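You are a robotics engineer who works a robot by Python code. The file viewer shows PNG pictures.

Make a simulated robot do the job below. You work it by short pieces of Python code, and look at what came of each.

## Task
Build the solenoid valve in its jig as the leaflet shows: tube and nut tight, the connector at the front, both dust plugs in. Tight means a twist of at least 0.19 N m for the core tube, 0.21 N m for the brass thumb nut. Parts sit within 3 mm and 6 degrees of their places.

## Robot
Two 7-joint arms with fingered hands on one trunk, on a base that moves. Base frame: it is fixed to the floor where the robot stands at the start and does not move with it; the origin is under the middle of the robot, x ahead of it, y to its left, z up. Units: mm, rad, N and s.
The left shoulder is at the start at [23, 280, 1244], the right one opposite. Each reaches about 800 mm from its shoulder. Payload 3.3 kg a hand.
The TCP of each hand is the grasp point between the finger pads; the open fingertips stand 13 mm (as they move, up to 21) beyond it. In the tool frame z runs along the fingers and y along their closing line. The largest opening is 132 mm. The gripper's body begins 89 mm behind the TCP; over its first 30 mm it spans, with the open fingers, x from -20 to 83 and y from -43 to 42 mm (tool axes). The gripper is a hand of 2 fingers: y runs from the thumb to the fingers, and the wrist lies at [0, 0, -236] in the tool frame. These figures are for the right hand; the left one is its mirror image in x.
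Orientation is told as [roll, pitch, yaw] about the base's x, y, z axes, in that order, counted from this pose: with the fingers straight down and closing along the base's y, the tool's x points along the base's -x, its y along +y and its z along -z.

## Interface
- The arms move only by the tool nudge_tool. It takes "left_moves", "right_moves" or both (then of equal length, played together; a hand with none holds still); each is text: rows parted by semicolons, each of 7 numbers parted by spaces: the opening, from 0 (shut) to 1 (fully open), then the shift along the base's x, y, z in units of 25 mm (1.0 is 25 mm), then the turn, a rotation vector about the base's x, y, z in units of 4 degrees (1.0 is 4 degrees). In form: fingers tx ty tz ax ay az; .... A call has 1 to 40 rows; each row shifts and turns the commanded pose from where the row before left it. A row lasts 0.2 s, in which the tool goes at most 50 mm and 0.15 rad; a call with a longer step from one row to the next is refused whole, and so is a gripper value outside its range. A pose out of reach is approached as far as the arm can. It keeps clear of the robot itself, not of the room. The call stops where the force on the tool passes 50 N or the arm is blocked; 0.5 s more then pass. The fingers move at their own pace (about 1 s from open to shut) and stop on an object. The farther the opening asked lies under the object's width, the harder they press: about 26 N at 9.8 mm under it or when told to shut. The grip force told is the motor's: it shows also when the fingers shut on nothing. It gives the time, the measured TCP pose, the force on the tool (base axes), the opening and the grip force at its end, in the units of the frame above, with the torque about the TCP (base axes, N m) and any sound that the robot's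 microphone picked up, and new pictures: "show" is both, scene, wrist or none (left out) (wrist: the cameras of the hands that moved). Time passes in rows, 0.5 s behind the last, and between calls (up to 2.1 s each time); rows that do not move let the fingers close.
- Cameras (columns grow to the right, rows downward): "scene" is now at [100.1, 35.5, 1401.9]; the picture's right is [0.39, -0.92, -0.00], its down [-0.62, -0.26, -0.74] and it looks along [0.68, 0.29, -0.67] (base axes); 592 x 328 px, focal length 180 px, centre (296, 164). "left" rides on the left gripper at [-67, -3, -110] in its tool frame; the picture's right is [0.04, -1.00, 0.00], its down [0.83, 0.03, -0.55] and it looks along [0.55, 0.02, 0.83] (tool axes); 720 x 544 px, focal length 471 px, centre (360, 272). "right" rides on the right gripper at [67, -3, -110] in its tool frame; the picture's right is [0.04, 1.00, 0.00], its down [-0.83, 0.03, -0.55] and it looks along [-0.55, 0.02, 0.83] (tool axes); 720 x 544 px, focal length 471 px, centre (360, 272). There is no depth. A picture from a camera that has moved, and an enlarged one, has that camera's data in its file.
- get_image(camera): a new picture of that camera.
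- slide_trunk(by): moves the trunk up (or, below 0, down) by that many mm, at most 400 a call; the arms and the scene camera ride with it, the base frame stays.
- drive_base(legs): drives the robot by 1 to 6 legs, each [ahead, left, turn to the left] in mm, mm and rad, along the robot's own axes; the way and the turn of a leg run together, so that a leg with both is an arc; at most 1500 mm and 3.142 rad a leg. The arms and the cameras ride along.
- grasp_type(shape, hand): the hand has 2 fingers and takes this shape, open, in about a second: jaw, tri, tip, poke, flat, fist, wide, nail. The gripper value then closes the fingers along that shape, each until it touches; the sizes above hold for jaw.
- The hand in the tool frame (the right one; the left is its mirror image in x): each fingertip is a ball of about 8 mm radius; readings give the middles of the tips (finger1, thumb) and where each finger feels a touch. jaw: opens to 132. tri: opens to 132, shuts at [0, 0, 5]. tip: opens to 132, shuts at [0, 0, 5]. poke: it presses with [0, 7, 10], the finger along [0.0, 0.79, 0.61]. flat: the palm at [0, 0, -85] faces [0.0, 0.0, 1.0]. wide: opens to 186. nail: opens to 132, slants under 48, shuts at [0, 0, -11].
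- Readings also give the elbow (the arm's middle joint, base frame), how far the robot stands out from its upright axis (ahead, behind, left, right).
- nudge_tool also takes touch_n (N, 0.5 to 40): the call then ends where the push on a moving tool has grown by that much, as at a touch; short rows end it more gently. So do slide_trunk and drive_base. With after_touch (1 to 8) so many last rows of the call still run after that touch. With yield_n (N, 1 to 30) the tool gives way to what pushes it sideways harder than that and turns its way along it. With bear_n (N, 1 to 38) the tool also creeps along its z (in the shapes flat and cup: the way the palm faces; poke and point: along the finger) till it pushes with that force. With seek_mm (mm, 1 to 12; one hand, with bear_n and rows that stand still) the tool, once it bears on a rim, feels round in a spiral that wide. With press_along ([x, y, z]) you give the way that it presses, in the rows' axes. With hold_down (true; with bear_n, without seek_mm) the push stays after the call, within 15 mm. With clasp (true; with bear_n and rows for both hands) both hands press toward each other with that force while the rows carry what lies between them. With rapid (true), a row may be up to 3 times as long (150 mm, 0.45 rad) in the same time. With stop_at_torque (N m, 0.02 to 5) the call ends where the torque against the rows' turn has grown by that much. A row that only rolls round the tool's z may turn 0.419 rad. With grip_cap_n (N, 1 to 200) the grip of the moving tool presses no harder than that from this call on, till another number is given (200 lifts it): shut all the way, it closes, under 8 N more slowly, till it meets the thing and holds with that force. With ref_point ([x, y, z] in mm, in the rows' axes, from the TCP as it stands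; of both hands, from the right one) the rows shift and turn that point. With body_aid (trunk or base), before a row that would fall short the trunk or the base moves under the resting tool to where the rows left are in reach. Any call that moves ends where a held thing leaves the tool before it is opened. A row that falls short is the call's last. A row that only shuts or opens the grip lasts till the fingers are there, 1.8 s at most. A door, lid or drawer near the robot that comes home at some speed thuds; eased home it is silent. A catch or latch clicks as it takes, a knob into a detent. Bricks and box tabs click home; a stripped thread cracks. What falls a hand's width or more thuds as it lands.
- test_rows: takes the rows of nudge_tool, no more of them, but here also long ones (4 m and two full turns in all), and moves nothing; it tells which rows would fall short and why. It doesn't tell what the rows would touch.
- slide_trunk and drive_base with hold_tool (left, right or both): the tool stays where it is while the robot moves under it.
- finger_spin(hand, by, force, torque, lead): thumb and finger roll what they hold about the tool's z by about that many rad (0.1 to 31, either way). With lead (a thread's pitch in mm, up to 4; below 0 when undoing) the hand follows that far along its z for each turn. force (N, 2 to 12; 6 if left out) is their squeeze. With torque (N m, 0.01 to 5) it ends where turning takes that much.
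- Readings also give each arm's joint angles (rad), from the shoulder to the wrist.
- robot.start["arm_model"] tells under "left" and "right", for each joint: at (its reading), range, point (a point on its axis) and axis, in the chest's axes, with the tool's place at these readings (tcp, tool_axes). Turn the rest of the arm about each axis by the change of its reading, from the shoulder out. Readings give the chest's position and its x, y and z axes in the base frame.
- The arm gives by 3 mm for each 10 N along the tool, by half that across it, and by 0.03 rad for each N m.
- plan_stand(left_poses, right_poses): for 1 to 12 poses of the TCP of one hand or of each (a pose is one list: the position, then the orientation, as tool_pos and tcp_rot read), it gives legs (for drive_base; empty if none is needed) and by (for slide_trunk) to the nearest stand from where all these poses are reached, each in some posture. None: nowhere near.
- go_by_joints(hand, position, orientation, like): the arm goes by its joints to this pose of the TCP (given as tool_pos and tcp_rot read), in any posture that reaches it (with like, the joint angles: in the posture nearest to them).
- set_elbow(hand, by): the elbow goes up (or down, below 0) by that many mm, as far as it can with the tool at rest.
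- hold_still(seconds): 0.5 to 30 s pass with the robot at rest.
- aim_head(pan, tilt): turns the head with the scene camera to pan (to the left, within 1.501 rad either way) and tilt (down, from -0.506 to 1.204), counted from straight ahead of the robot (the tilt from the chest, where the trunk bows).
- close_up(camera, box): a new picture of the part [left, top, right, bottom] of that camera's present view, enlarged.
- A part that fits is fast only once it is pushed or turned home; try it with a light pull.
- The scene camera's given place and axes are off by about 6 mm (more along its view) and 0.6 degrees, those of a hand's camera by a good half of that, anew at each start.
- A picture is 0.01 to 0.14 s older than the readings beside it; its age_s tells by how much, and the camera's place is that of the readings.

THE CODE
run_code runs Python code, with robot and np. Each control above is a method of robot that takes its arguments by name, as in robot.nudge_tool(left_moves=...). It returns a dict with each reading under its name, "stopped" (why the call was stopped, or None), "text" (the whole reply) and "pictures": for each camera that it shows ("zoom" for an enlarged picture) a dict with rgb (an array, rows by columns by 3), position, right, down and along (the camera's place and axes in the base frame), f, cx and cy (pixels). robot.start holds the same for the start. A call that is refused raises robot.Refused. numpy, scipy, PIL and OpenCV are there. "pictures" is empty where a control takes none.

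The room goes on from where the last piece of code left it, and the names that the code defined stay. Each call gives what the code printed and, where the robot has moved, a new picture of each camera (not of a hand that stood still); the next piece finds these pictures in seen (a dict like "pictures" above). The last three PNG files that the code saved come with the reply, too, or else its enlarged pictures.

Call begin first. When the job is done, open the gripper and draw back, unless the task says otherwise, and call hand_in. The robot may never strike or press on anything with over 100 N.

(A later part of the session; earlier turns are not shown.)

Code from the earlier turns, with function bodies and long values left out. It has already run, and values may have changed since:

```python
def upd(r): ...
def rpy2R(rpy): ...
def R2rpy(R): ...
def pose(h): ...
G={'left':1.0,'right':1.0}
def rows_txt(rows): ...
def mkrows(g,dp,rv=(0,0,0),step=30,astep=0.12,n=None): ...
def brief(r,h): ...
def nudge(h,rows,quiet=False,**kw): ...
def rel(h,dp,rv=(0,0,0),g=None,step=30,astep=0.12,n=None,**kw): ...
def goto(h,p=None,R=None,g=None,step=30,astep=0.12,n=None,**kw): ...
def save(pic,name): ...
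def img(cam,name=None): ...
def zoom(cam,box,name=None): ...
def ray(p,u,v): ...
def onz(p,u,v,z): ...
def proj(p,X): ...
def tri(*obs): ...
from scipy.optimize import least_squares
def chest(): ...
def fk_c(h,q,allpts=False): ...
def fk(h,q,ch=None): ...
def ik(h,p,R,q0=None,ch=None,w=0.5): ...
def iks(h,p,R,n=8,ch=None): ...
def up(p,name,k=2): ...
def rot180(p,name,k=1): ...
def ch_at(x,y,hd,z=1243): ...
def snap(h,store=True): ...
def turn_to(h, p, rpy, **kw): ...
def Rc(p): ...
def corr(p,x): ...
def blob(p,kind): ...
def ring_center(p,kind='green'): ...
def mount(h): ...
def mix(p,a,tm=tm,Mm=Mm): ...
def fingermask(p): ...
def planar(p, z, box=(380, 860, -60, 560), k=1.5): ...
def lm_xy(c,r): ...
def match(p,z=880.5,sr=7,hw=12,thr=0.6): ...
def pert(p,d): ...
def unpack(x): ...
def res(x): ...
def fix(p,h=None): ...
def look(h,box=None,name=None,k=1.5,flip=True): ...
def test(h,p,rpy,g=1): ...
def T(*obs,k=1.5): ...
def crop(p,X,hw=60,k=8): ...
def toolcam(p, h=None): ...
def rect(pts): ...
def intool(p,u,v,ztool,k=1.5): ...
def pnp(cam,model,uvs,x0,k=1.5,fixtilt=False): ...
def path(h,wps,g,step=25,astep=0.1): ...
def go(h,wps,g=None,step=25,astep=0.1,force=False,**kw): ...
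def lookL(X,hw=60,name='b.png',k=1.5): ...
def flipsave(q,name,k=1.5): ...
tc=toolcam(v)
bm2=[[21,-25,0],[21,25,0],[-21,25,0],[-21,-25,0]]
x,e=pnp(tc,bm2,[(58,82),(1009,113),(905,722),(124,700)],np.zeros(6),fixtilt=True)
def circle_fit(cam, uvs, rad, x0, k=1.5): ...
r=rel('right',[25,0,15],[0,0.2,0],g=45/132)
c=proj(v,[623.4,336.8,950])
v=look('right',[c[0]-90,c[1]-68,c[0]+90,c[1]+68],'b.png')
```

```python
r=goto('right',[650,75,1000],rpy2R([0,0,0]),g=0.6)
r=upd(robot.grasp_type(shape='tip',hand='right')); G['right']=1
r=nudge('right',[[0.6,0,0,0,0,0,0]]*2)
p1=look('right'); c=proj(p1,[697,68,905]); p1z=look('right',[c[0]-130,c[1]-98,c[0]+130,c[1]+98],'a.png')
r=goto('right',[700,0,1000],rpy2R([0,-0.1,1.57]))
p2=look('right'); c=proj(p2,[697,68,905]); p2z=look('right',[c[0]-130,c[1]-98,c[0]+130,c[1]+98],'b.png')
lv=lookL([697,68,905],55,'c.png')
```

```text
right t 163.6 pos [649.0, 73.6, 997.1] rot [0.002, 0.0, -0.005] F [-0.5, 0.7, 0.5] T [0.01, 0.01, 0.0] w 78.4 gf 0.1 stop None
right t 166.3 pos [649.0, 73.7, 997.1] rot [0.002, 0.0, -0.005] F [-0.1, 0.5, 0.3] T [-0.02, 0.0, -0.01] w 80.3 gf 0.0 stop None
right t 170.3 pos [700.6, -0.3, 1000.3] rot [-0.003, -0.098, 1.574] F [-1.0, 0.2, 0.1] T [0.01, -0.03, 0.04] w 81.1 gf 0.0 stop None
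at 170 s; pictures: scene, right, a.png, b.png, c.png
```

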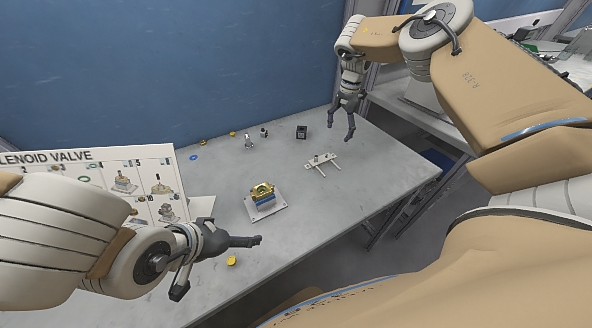

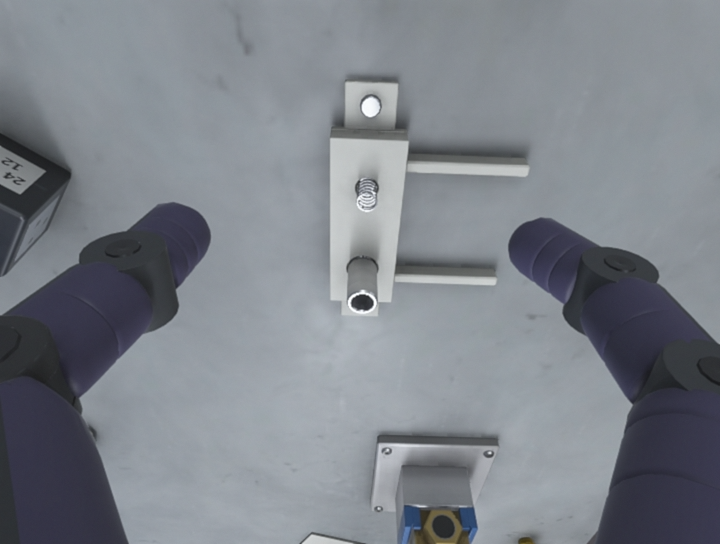

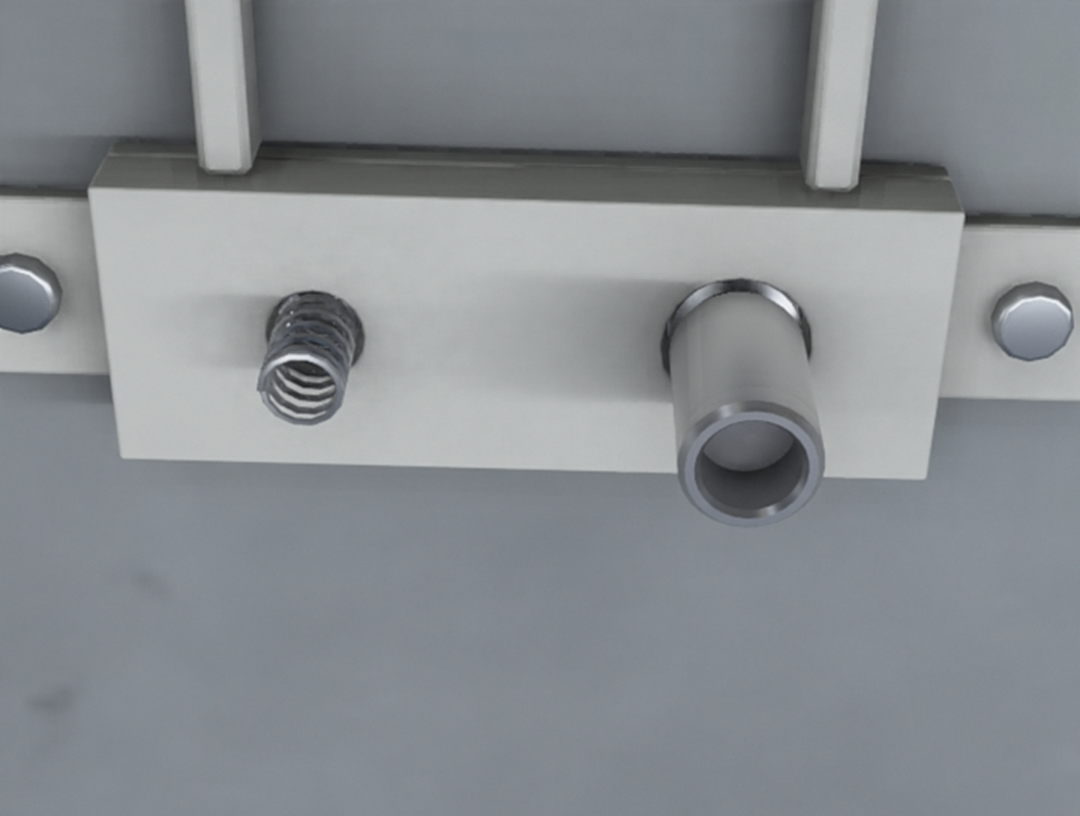

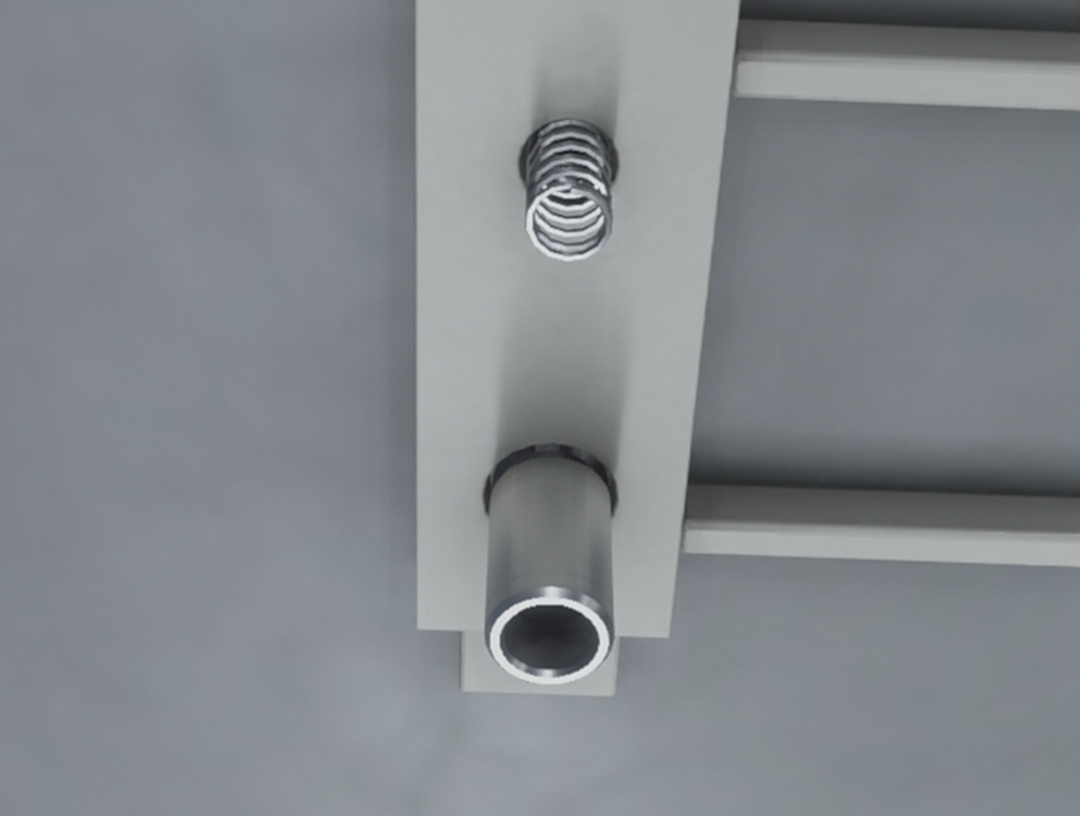

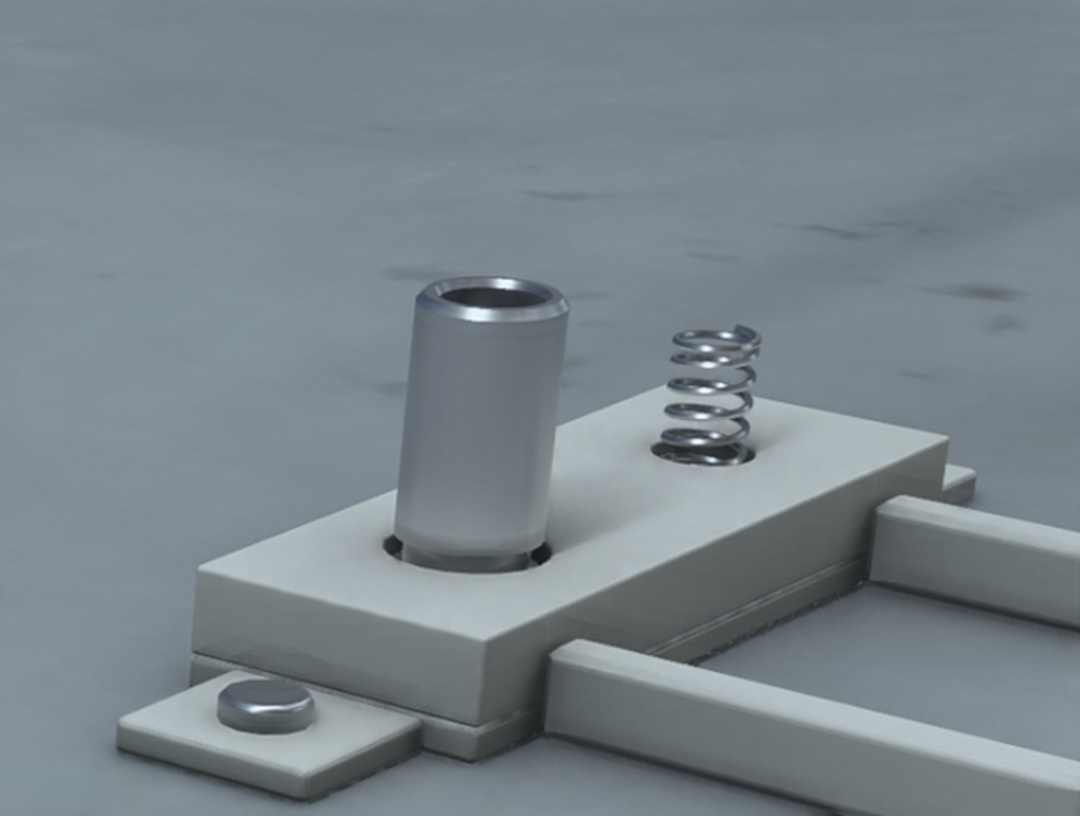

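```python
pl=T((p1z,751,467),(p2z,549,640)); sp=T((p1z,303,388),(p2z,569,222)); print(pl,sp)
print('holes',T((p1z,737,345),(p2z,551,497)),T((p1z,315,337),(p2z,569,163)))
print('rack corner',T((p1z,927,478),(p2z,418,629)),T((p1z,964,212),(p2z,668,637)))
pl=pl[0]; sp=sp[0]
print([np.linalg.norm(onz(p1z,a[0]/1.5,a[1]/1.5,z)-onz(p1z,b[0]/1.5,b[1]/1.5,z)) for a,b,z in [((677,462),(825,466),pl[2]-1),((695,466),(809,468),pl[2]),((261,388),(346,390),sp[2])]])
```

```text
(array([694.422,  91.272, 921.23 ]), [0.4, 0.4]) (array([694.833,  40.632, 906.068]), [0.26, 0.26])
holes (array([694.357,  91.409, 892.782]), [0.33, 0.33]) (array([694.914,  40.381, 893.082]), [0.14, 0.14])
rack corner (array([712.254, 116.841, 892.676]), [0.26, 0.26]) (array([676.203, 116.47 , 892.495]), [0.39, 0.39])
[np.float64(16.1996899538585), np.float64(12.41281772153374), np.float64(9.751033787058443)]
at 170 s; pictures: none, as the robot has not moved
```

```python
r=goto('right',[694.4,91.3,960],rpy2R([0,0,0.8]),g=34/132)
r=goto('right',[694.4,91.3,936],rpy2R([0,0,0.8]),step=10)
v=look('right',[240,150,480,331],'a.png'); print(r['right_fingertips'])
```

```text
right t 172.7 pos [693.5, 93.0, 960.6] rot [0.004, -0.002, 0.803] F [-0.3, -0.1, -1.3] T [0.03, 0.06, -0.04] w 33.7 gf 0.1 stop None
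right t 173.7 pos [693.6, 89.5, 937.0] rot [-0.004, -0.003, 0.794] F [0.6, 0.2, -0.8] T [0.0, -0.03, -0.01] w 33.7 gf 0.0 stop None
[[-0.7, 25.4, 4.9], [0.1, -24.6, 4.3]]
at 174 s; pictures: scene, right, a.png
```

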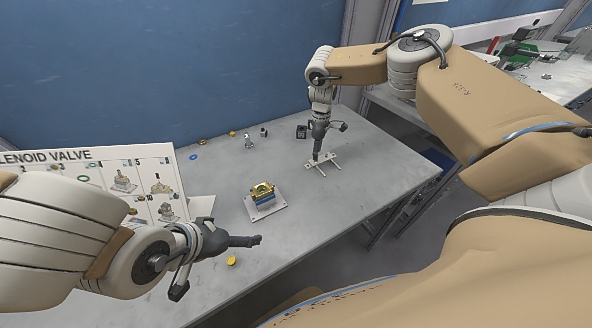

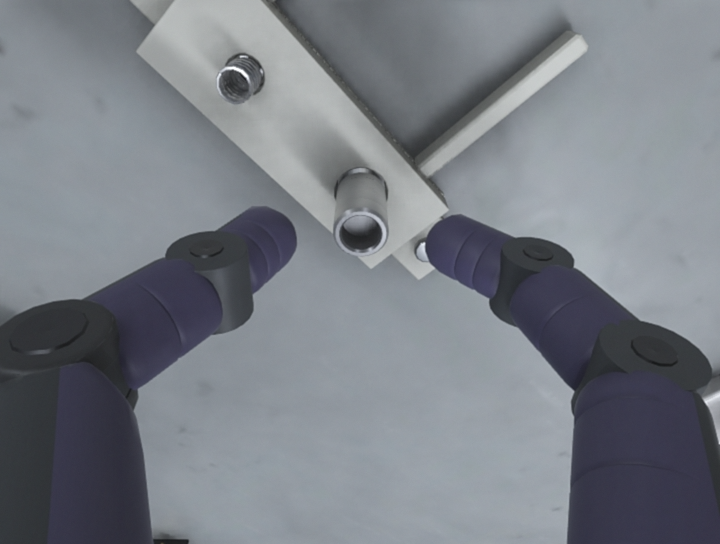

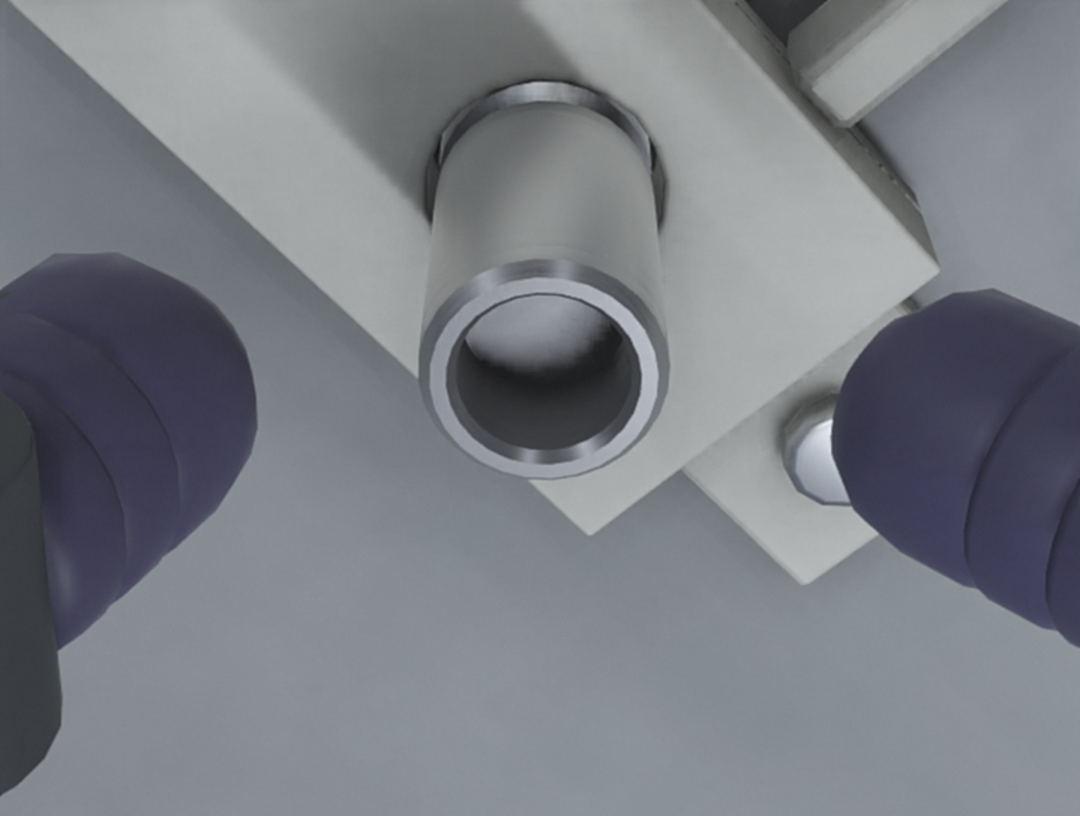

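```python
P,R=pose('right')
a=intool(v,544,378,15.3); b=intool(v,546,190,43.7); tipmid=intool(v,544.5,420,4.7); print(a,b,tipmid)
d=R@np.r_[(a-tipmid*0.5)[:2],0]; print(d)
r=rel('right',[d[0],d[1],-15.3],step=5,touch_n=3)
v=look('right',[240,150,480,331],'a.png'); print(intool(v,544,378,0))
r=nudge('right',[[0,0,0,0,0,0,0]]*2,grip_cap_n=10); print(r['right_fingertips'],r.get('right_touch'))
v=look('right',[240,150,480,331],'b.png')
```

```text
[-2.721 -0.492 15.3  ] [-2.116 -0.403 43.7  ] [ 0.262 -0.582  4.7  ]
[2.142 1.893 0.009]
right t 174.8 pos [695.8, 91.2, 919.9] rot [-0.005, -0.004, 0.793] F [0.3, -0.4, -0.4] T [-0.01, -0.03, -0.02] w 33.7 gf 0.1 stop None
[ 5.74  -0.852  0.   ]
right t 176.4 pos [695.7, 91.2, 920.0] rot [-0.005, -0.004, 0.793] F [-0.6, 0.6, 0.2] T [-0.03, 0.0, -0.01] w 12.5 gf 9.9 stop None
[[0.4, 13.8, 4.9], [-0.4, -13.3, 3.8]] [[-0.6, 7.9, 6.0], [0.0, -6.5, 5.2]]
at 176 s; pictures: scene, right, a.png, b.png
```

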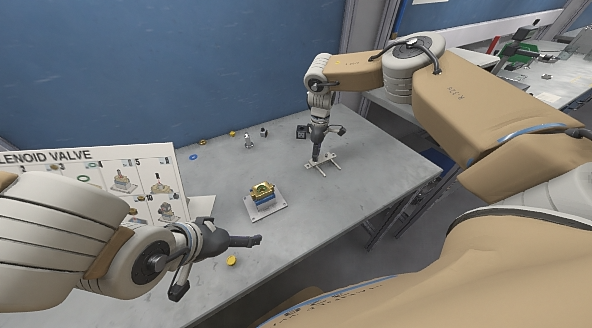

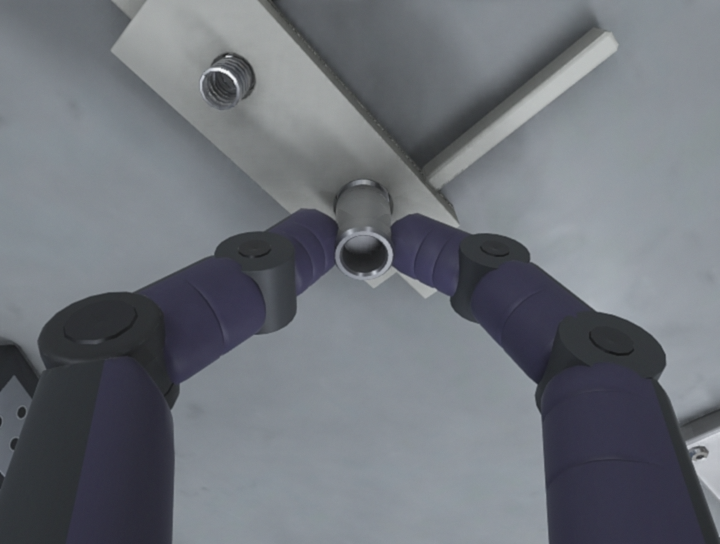

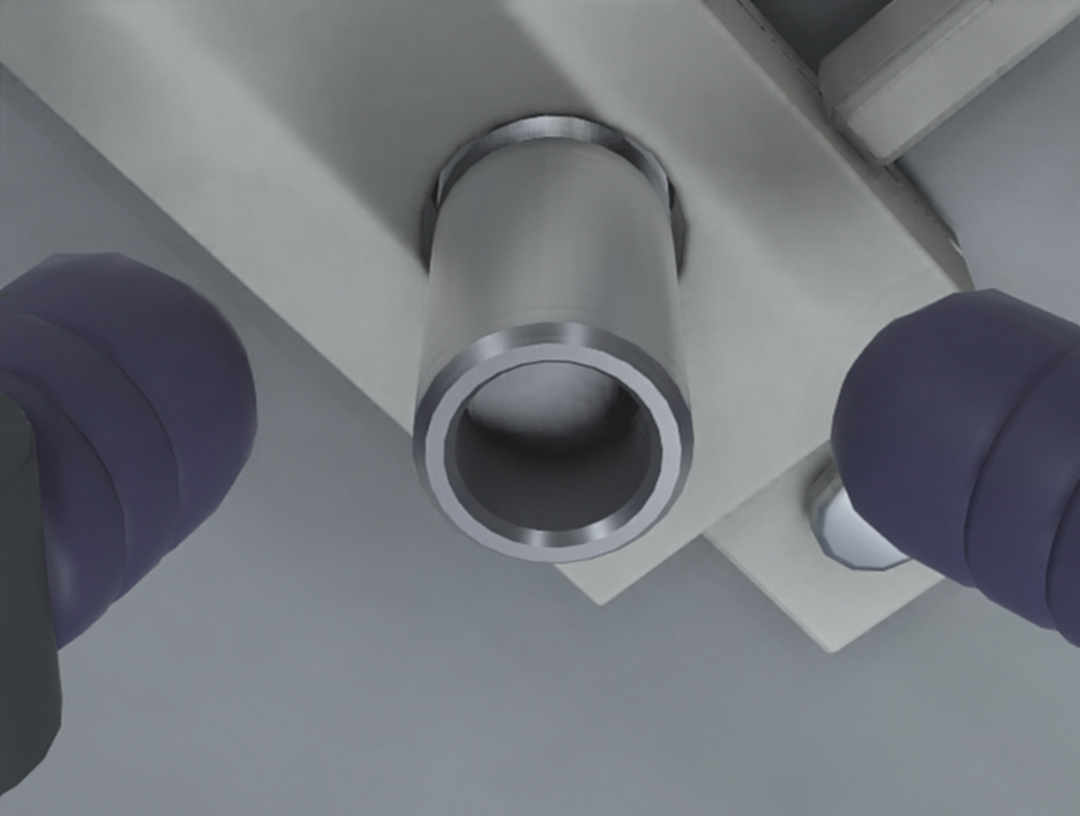

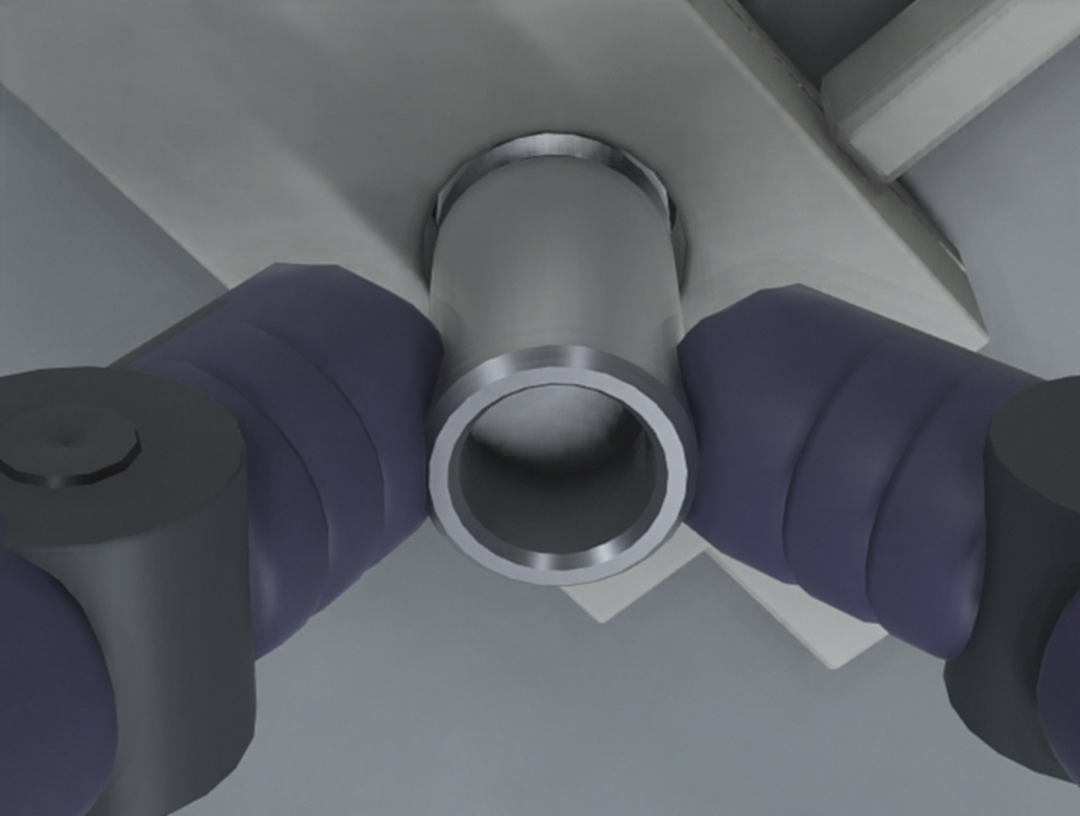

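```python
r=rel('right',[0,0,20],step=4)
r=rel('right',[0,0,80],step=15)
r=goto('right',[623.0,336.0,1015],rpy2R([0,0,0.8]),step=18)
r=rel('right',[0,0,-15],step=8)
def settle(h='right',s=0.6):
    r=upd(robot.hold_still(seconds=s)); return r
r=settle(); brief(r,'right')
v=look('right',[240,110,480,291],'a.png')
lv=lookL([623,337,972],75,'b.png')
```

```text
right t 177.9 pos [695.9, 91.7, 940.3] rot [-0.005, -0.004, 0.793] F [0.4, 0.0, -0.7] T [-0.01, -0.01, 0.01] w 11.4 gf 10.0 stop None
right t 179.5 pos [694.9, 90.5, 1021.3] rot [-0.003, -0.003, 0.793] F [0.8, 0.1, -0.9] T [0.01, 0.02, -0.02] w 11.4 gf 10.3 stop None
right t 183.6 pos [623.3, 337.5, 1013.3] rot [0.004, -0.002, 0.801] F [-0.3, -0.8, -0.4] T [0.0, -0.01, 0.0] w 11.3 gf 10.3 stop None
right t 184.4 pos [622.9, 338.1, 998.2] rot [0.002, 0.001, 0.804] F [0.6, -0.1, -1.0] T [0.0, 0.0, 0.0] w 11.3 gf 10.0 stop None
right t 185.0 pos [623.1, 338.0, 998.5] rot [0.002, 0.0, 0.802] F [-0.7, 0.2, -0.1] T [0.01, -0.01, -0.02] w 11.3 gf 10.1 stop None
at 185 s; pictures: scene, right, a.png, b.png
```

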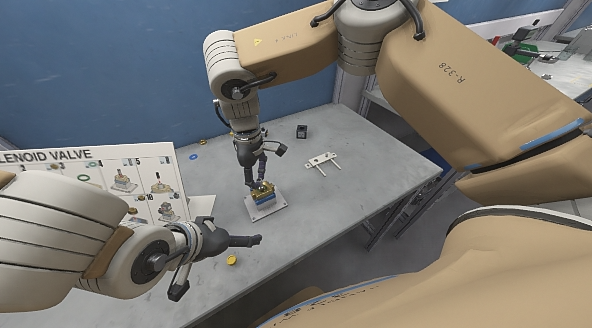

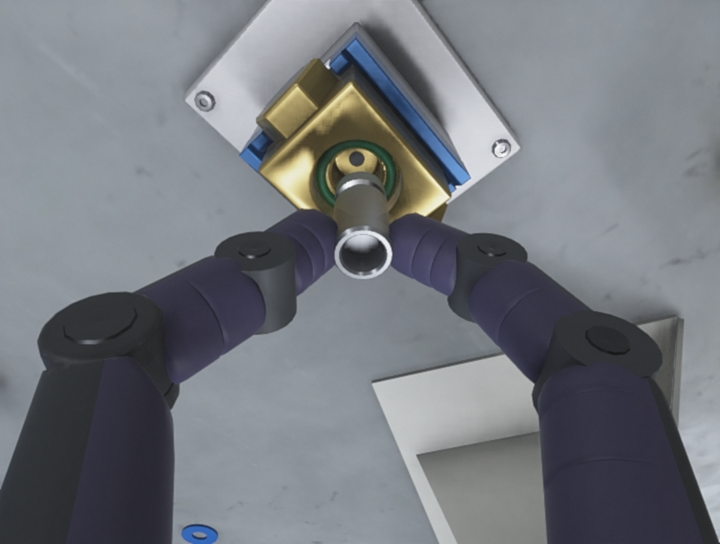

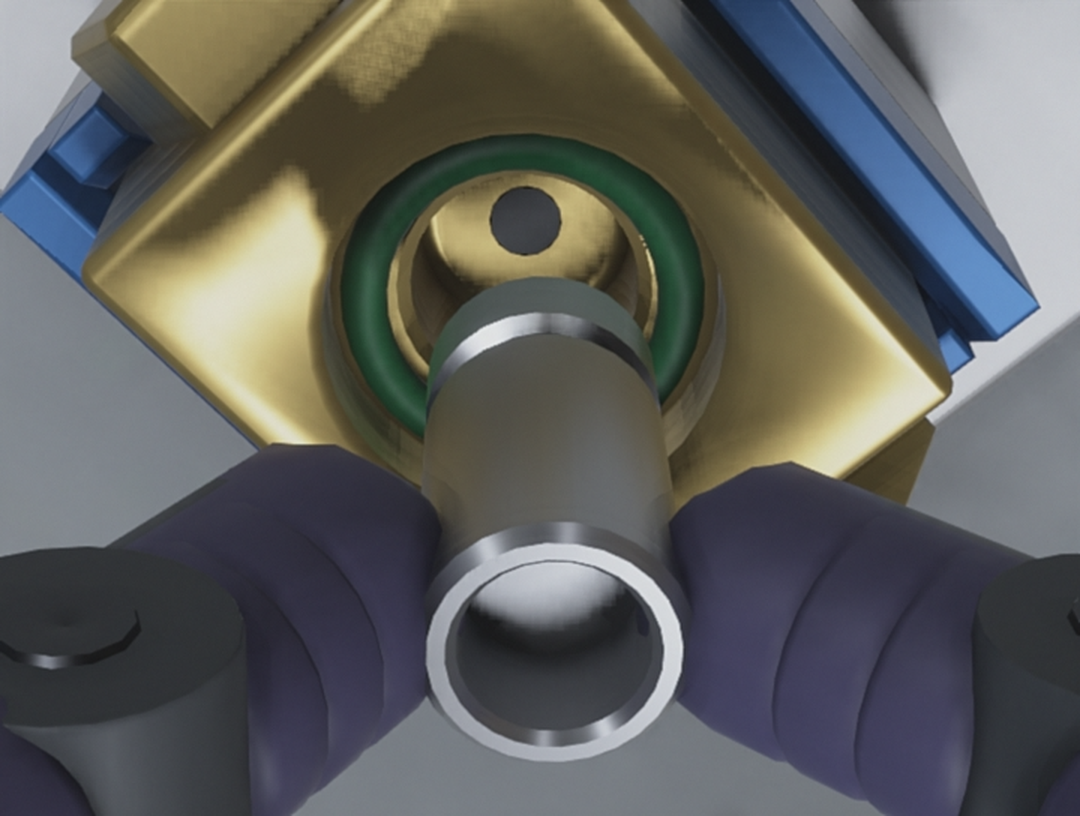

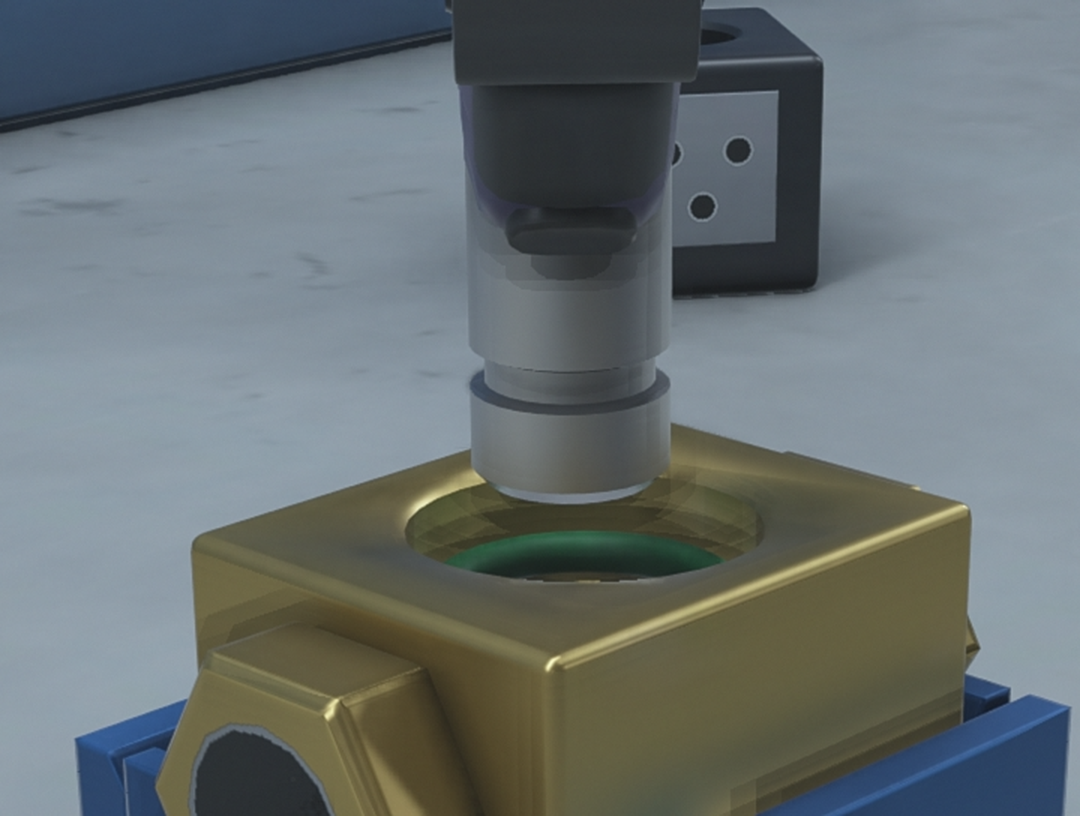

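```python
AX=np.array([623.2,336.4])
def bearing(cam,u,w,k=1.5):
    o,d=ray(cam,u/k,w/k); return np.arctan2(d[1],d[0])
def align(views,X=None):
    # views: (camera, point on the held part's axis, point on the target's axis); gives the level shift that lines them up
    X=AX if X is None else X; A=[];b=[]
    for cam,a,t in views:
        b1,b2=bearing(cam,*a),bearing(cam,*t); dist=np.linalg.norm(np.array(X)[:2]-cam['position'][:2])
        A.append([-np.sin(b2),np.cos(b2)]); b.append(((b2-b1+np.pi)%(2*np.pi)-np.pi)*dist)
    print('lateral offsets',np.round(b,2))
    return np.linalg.lstsq(np.array(A),np.array(b),rcond=None)[0]
print(align([(v,(556,650),(526,310)),(lv,(570,200),(584.5,527))]))
d=align([(v,(540,375),(526,310)),(lv,(570.5,465),(584.5,527))]); print(d)
r=rel('right',[d[0],d[1],-10],n=3); settle()
v=look('right',[240,110,480,291],'a.png')
lv=lookL([623,337,972],75,'b.png')
```

```text
lateral offsets [-2.02 -0.76]
[ 0.9  -2.01]
lateral offsets [-1.09 -1.06]
[ 0.043 -1.556]
right t 185.9 pos [623.4, 334.9, 988.8] rot [0.001, 0.002, 0.802] F [0.3, -0.1, -1.5] T [-0.02, -0.01, -0.02] w 11.3 gf 10.1 stop None
at 187 s; pictures: scene, right, a.png, b.png
```

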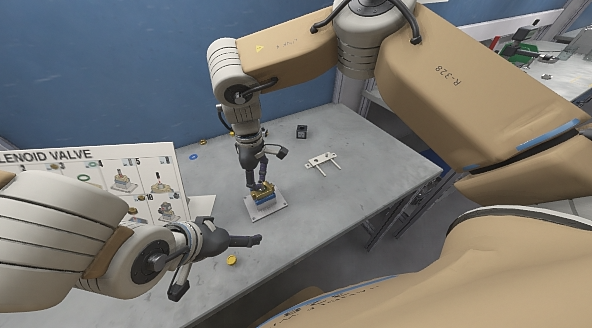

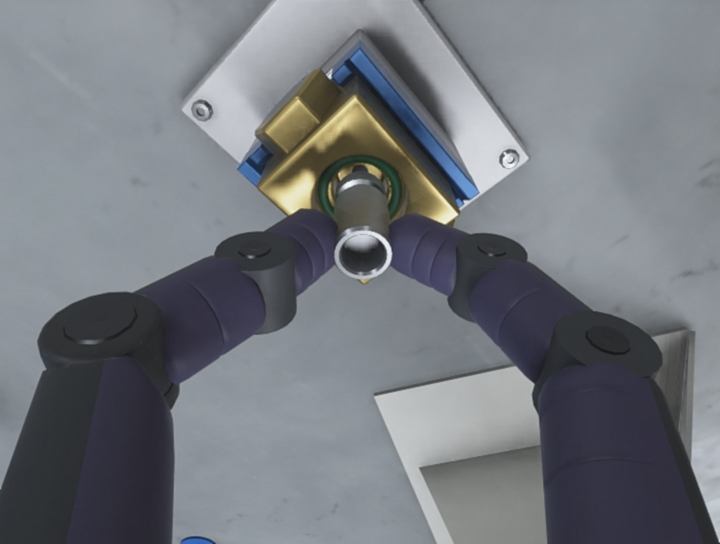

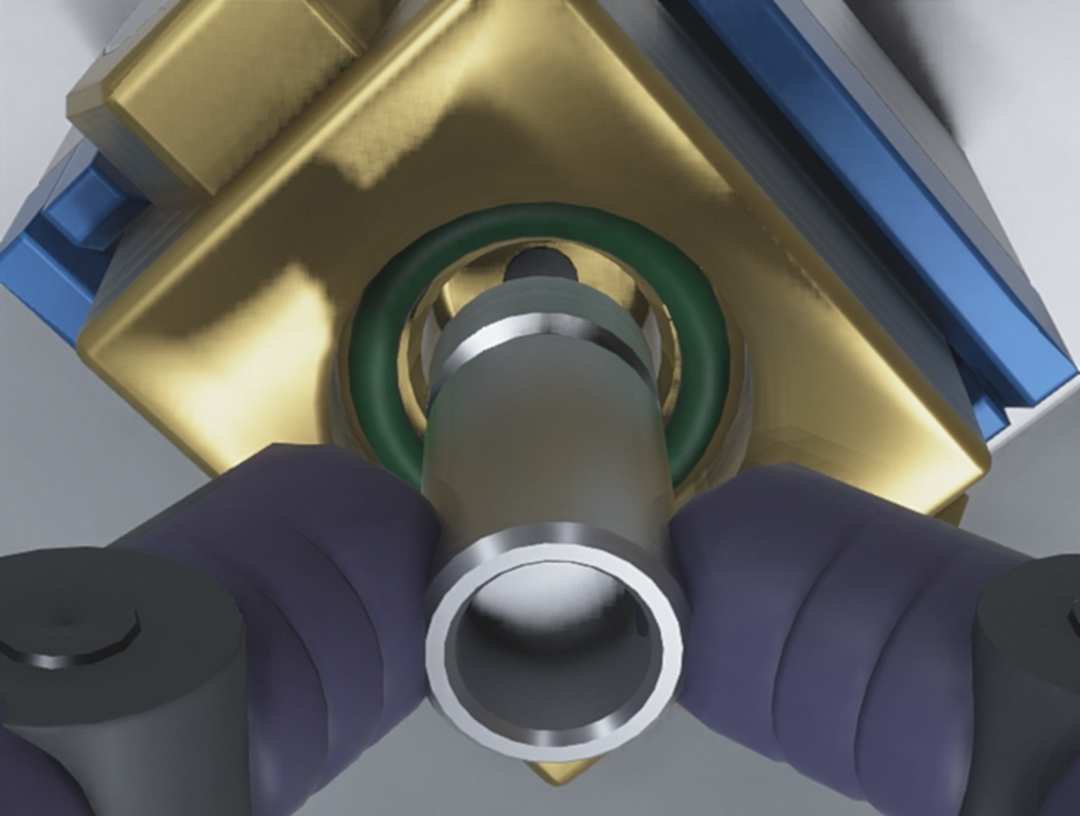

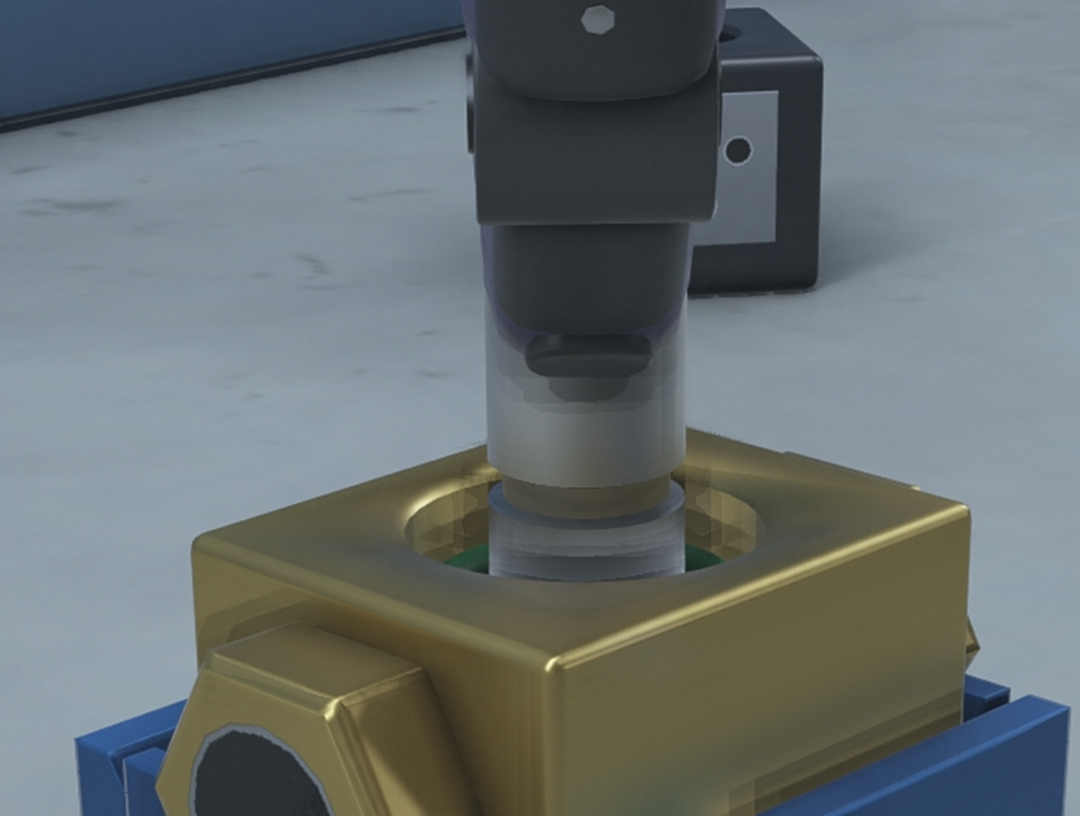

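```python
r=rel('right',[0.1,-0.2,-22],step=1.5,touch_n=2.5)
r=settle(); brief(r,'right'); print(r['right_mean force'],r.get('right_touch'))
v=look('right',[240,110,480,291],'a.png')
lv=lookL([623,337,972],75,'b.png')
```

```text
right t 189.5 pos [623.4, 334.8, 972.8] rot [0.001, 0.0, 0.802] F [0.4, -0.1, 0.4] T [-0.01, 0.04, 0.01] w 12.2 gf 9.9 stop stopped in row 13 (right hand): the force on the tool changed by as much as was asked; the commanded pose now lies on the row's line, as far along as the tool got
right t 190.1 pos [624.6, 335.7, 973.1] rot [0.001, 0.0, 0.802] F [0.2, -0.7, -0.8] T [0.03, 0.02, 0.0] w 12.2 gf 10.2 stop None
[0.16, 0.14, 0.23] [[-0.2, 8.0, 4.8], [0.1, -6.9, 5.3]]
at 190 s; pictures: scene, right, a.png, b.png
```

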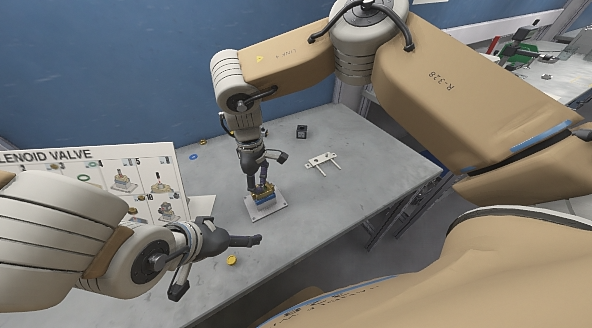

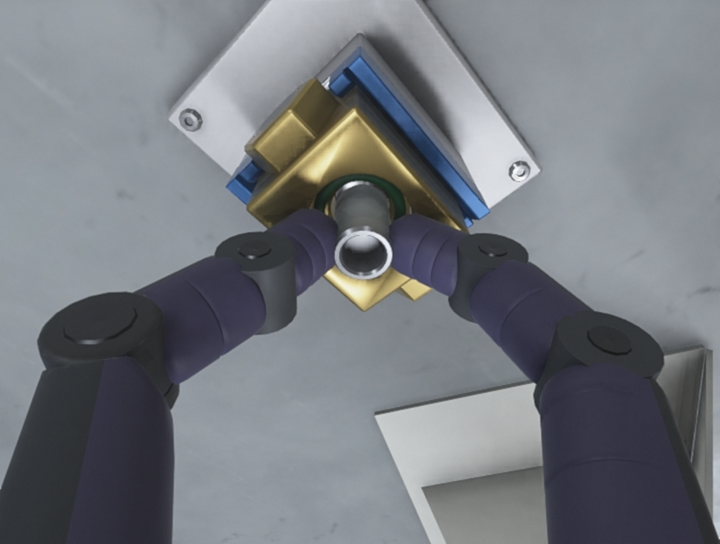

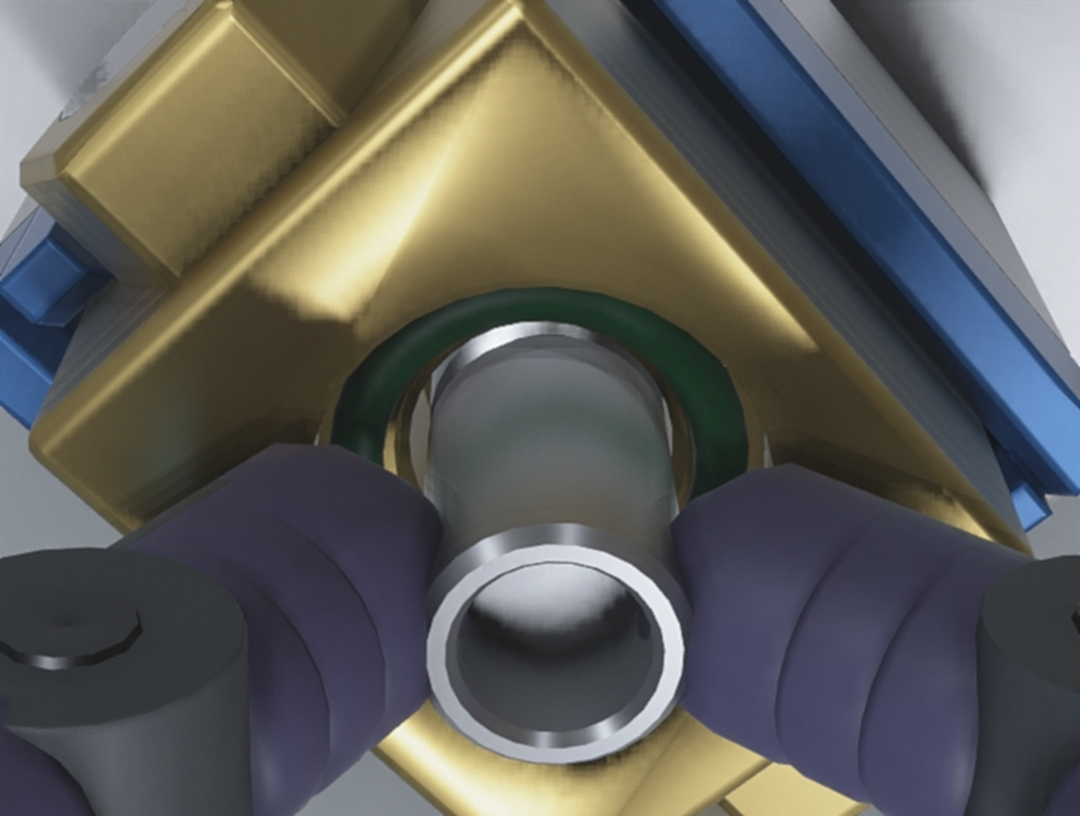

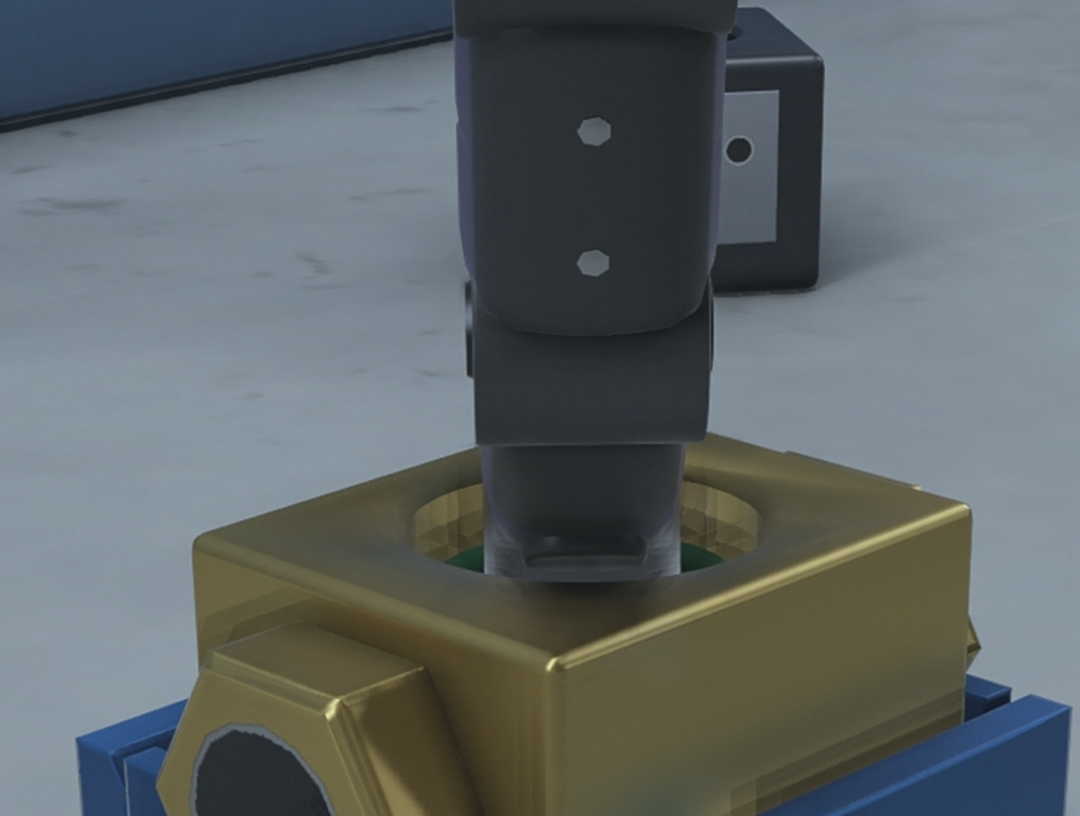

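```python
r=nudge('right',[[28/132,0,0,0,0,0,0]]*3)
r=rel('right',[0,0,35],step=8); settle()
v=look('right',[240,90,480,271],'a.png')
lv=lookL([623,337,972],75,'b.png')
```

```text
right t 191.8 pos [624.7, 335.3, 973.1] rot [0.002, 0.0, 0.802] F [-0.6, 0.1, 0.2] T [0.0, -0.02, -0.01] w 27.0 gf 0.1 stop None
right t 193.3 pos [623.1, 336.6, 1007.1] rot [0.001, 0.0, 0.802] F [0.2, 0.7, 0.1] T [-0.01, 0.03, 0.0] w 28.2 gf 0.0 stop None
at 194 s; pictures: scene, right, a.png, b.png
```

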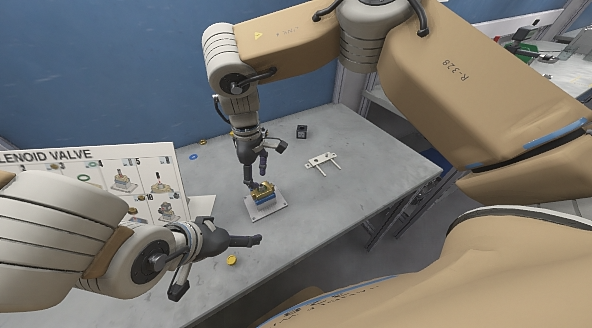

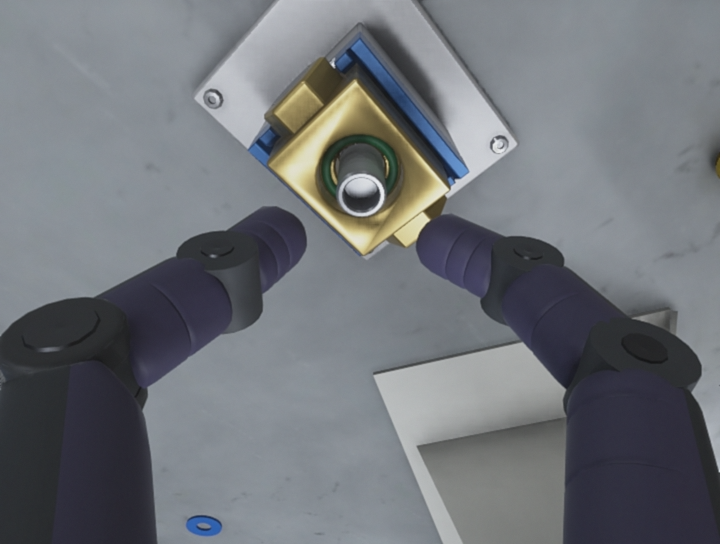

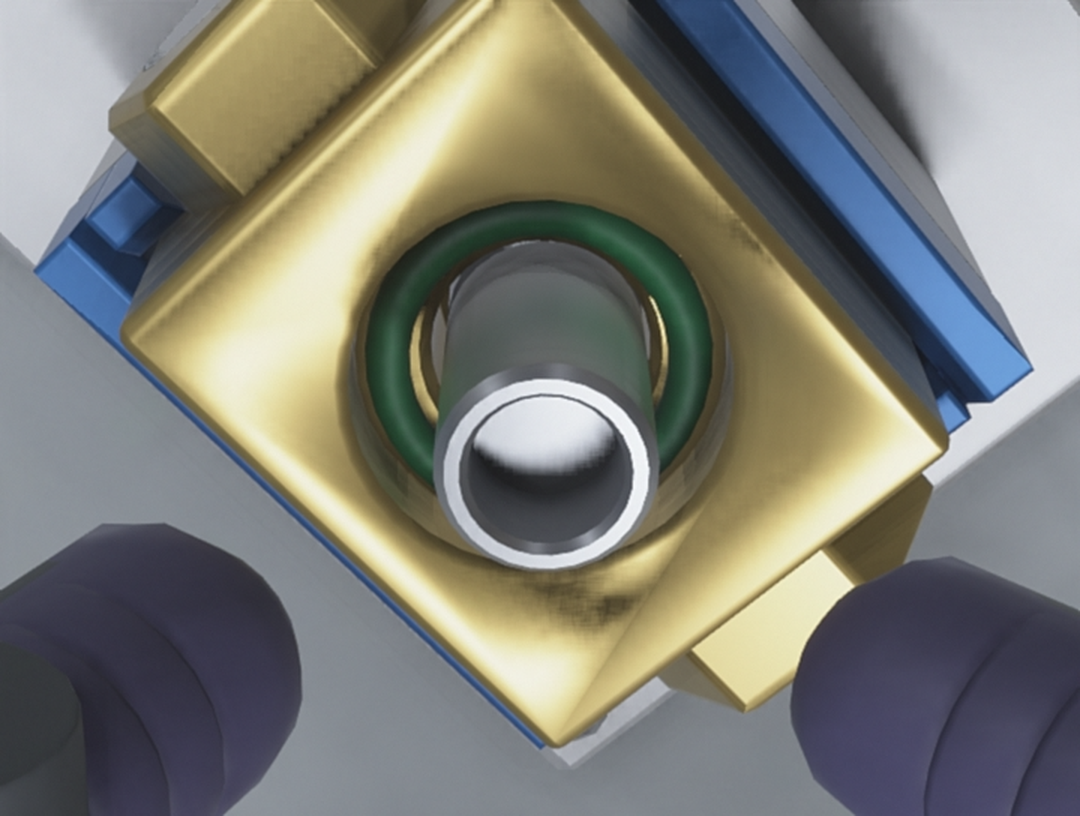

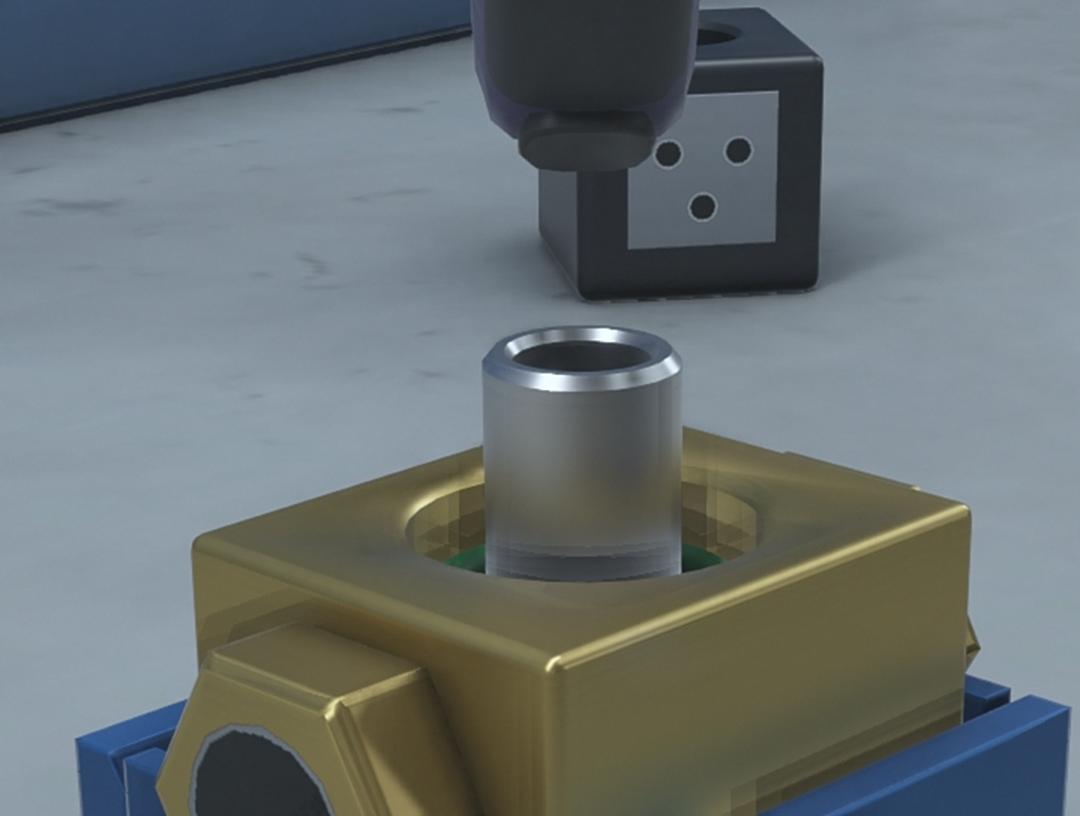

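```python
r=goto('right',[694.8,40.6,990],rpy2R([0,0,0.8]),g=24/132)
r=goto('right',[694.8,40.6,925],rpy2R([0,0,0.8]),step=12); r=settle(); brief(r,'right')
v=look('right',[270,160,450,296],'a.png'); print(r['right_fingertips'])
```

```text
right t 197.2 pos [696.1, 39.8, 990.9] rot [0.0, 0.005, 0.801] F [-0.3, 0.4, 0.2] T [0.0, 0.05, 0.01] w 24.2 gf 0.0 stop None
right t 198.9 pos [693.9, 41.3, 923.6] rot [0.0, 0.003, 0.801] F [0.2, -0.1, 0.5] T [0.0, -0.01, 0.0] w 24.2 gf 0.1 stop None
right t 199.5 pos [693.9, 41.5, 924.0] rot [0.0, 0.003, 0.801] F [0.4, -0.1, 0.2] T [0.0, -0.06, 0.03] w 24.2 gf 0.1 stop None
[[0.0, 20.3, 5.5], [0.6, -20.0, 3.3]]
at 199 s; pictures: scene, right, a.png
```

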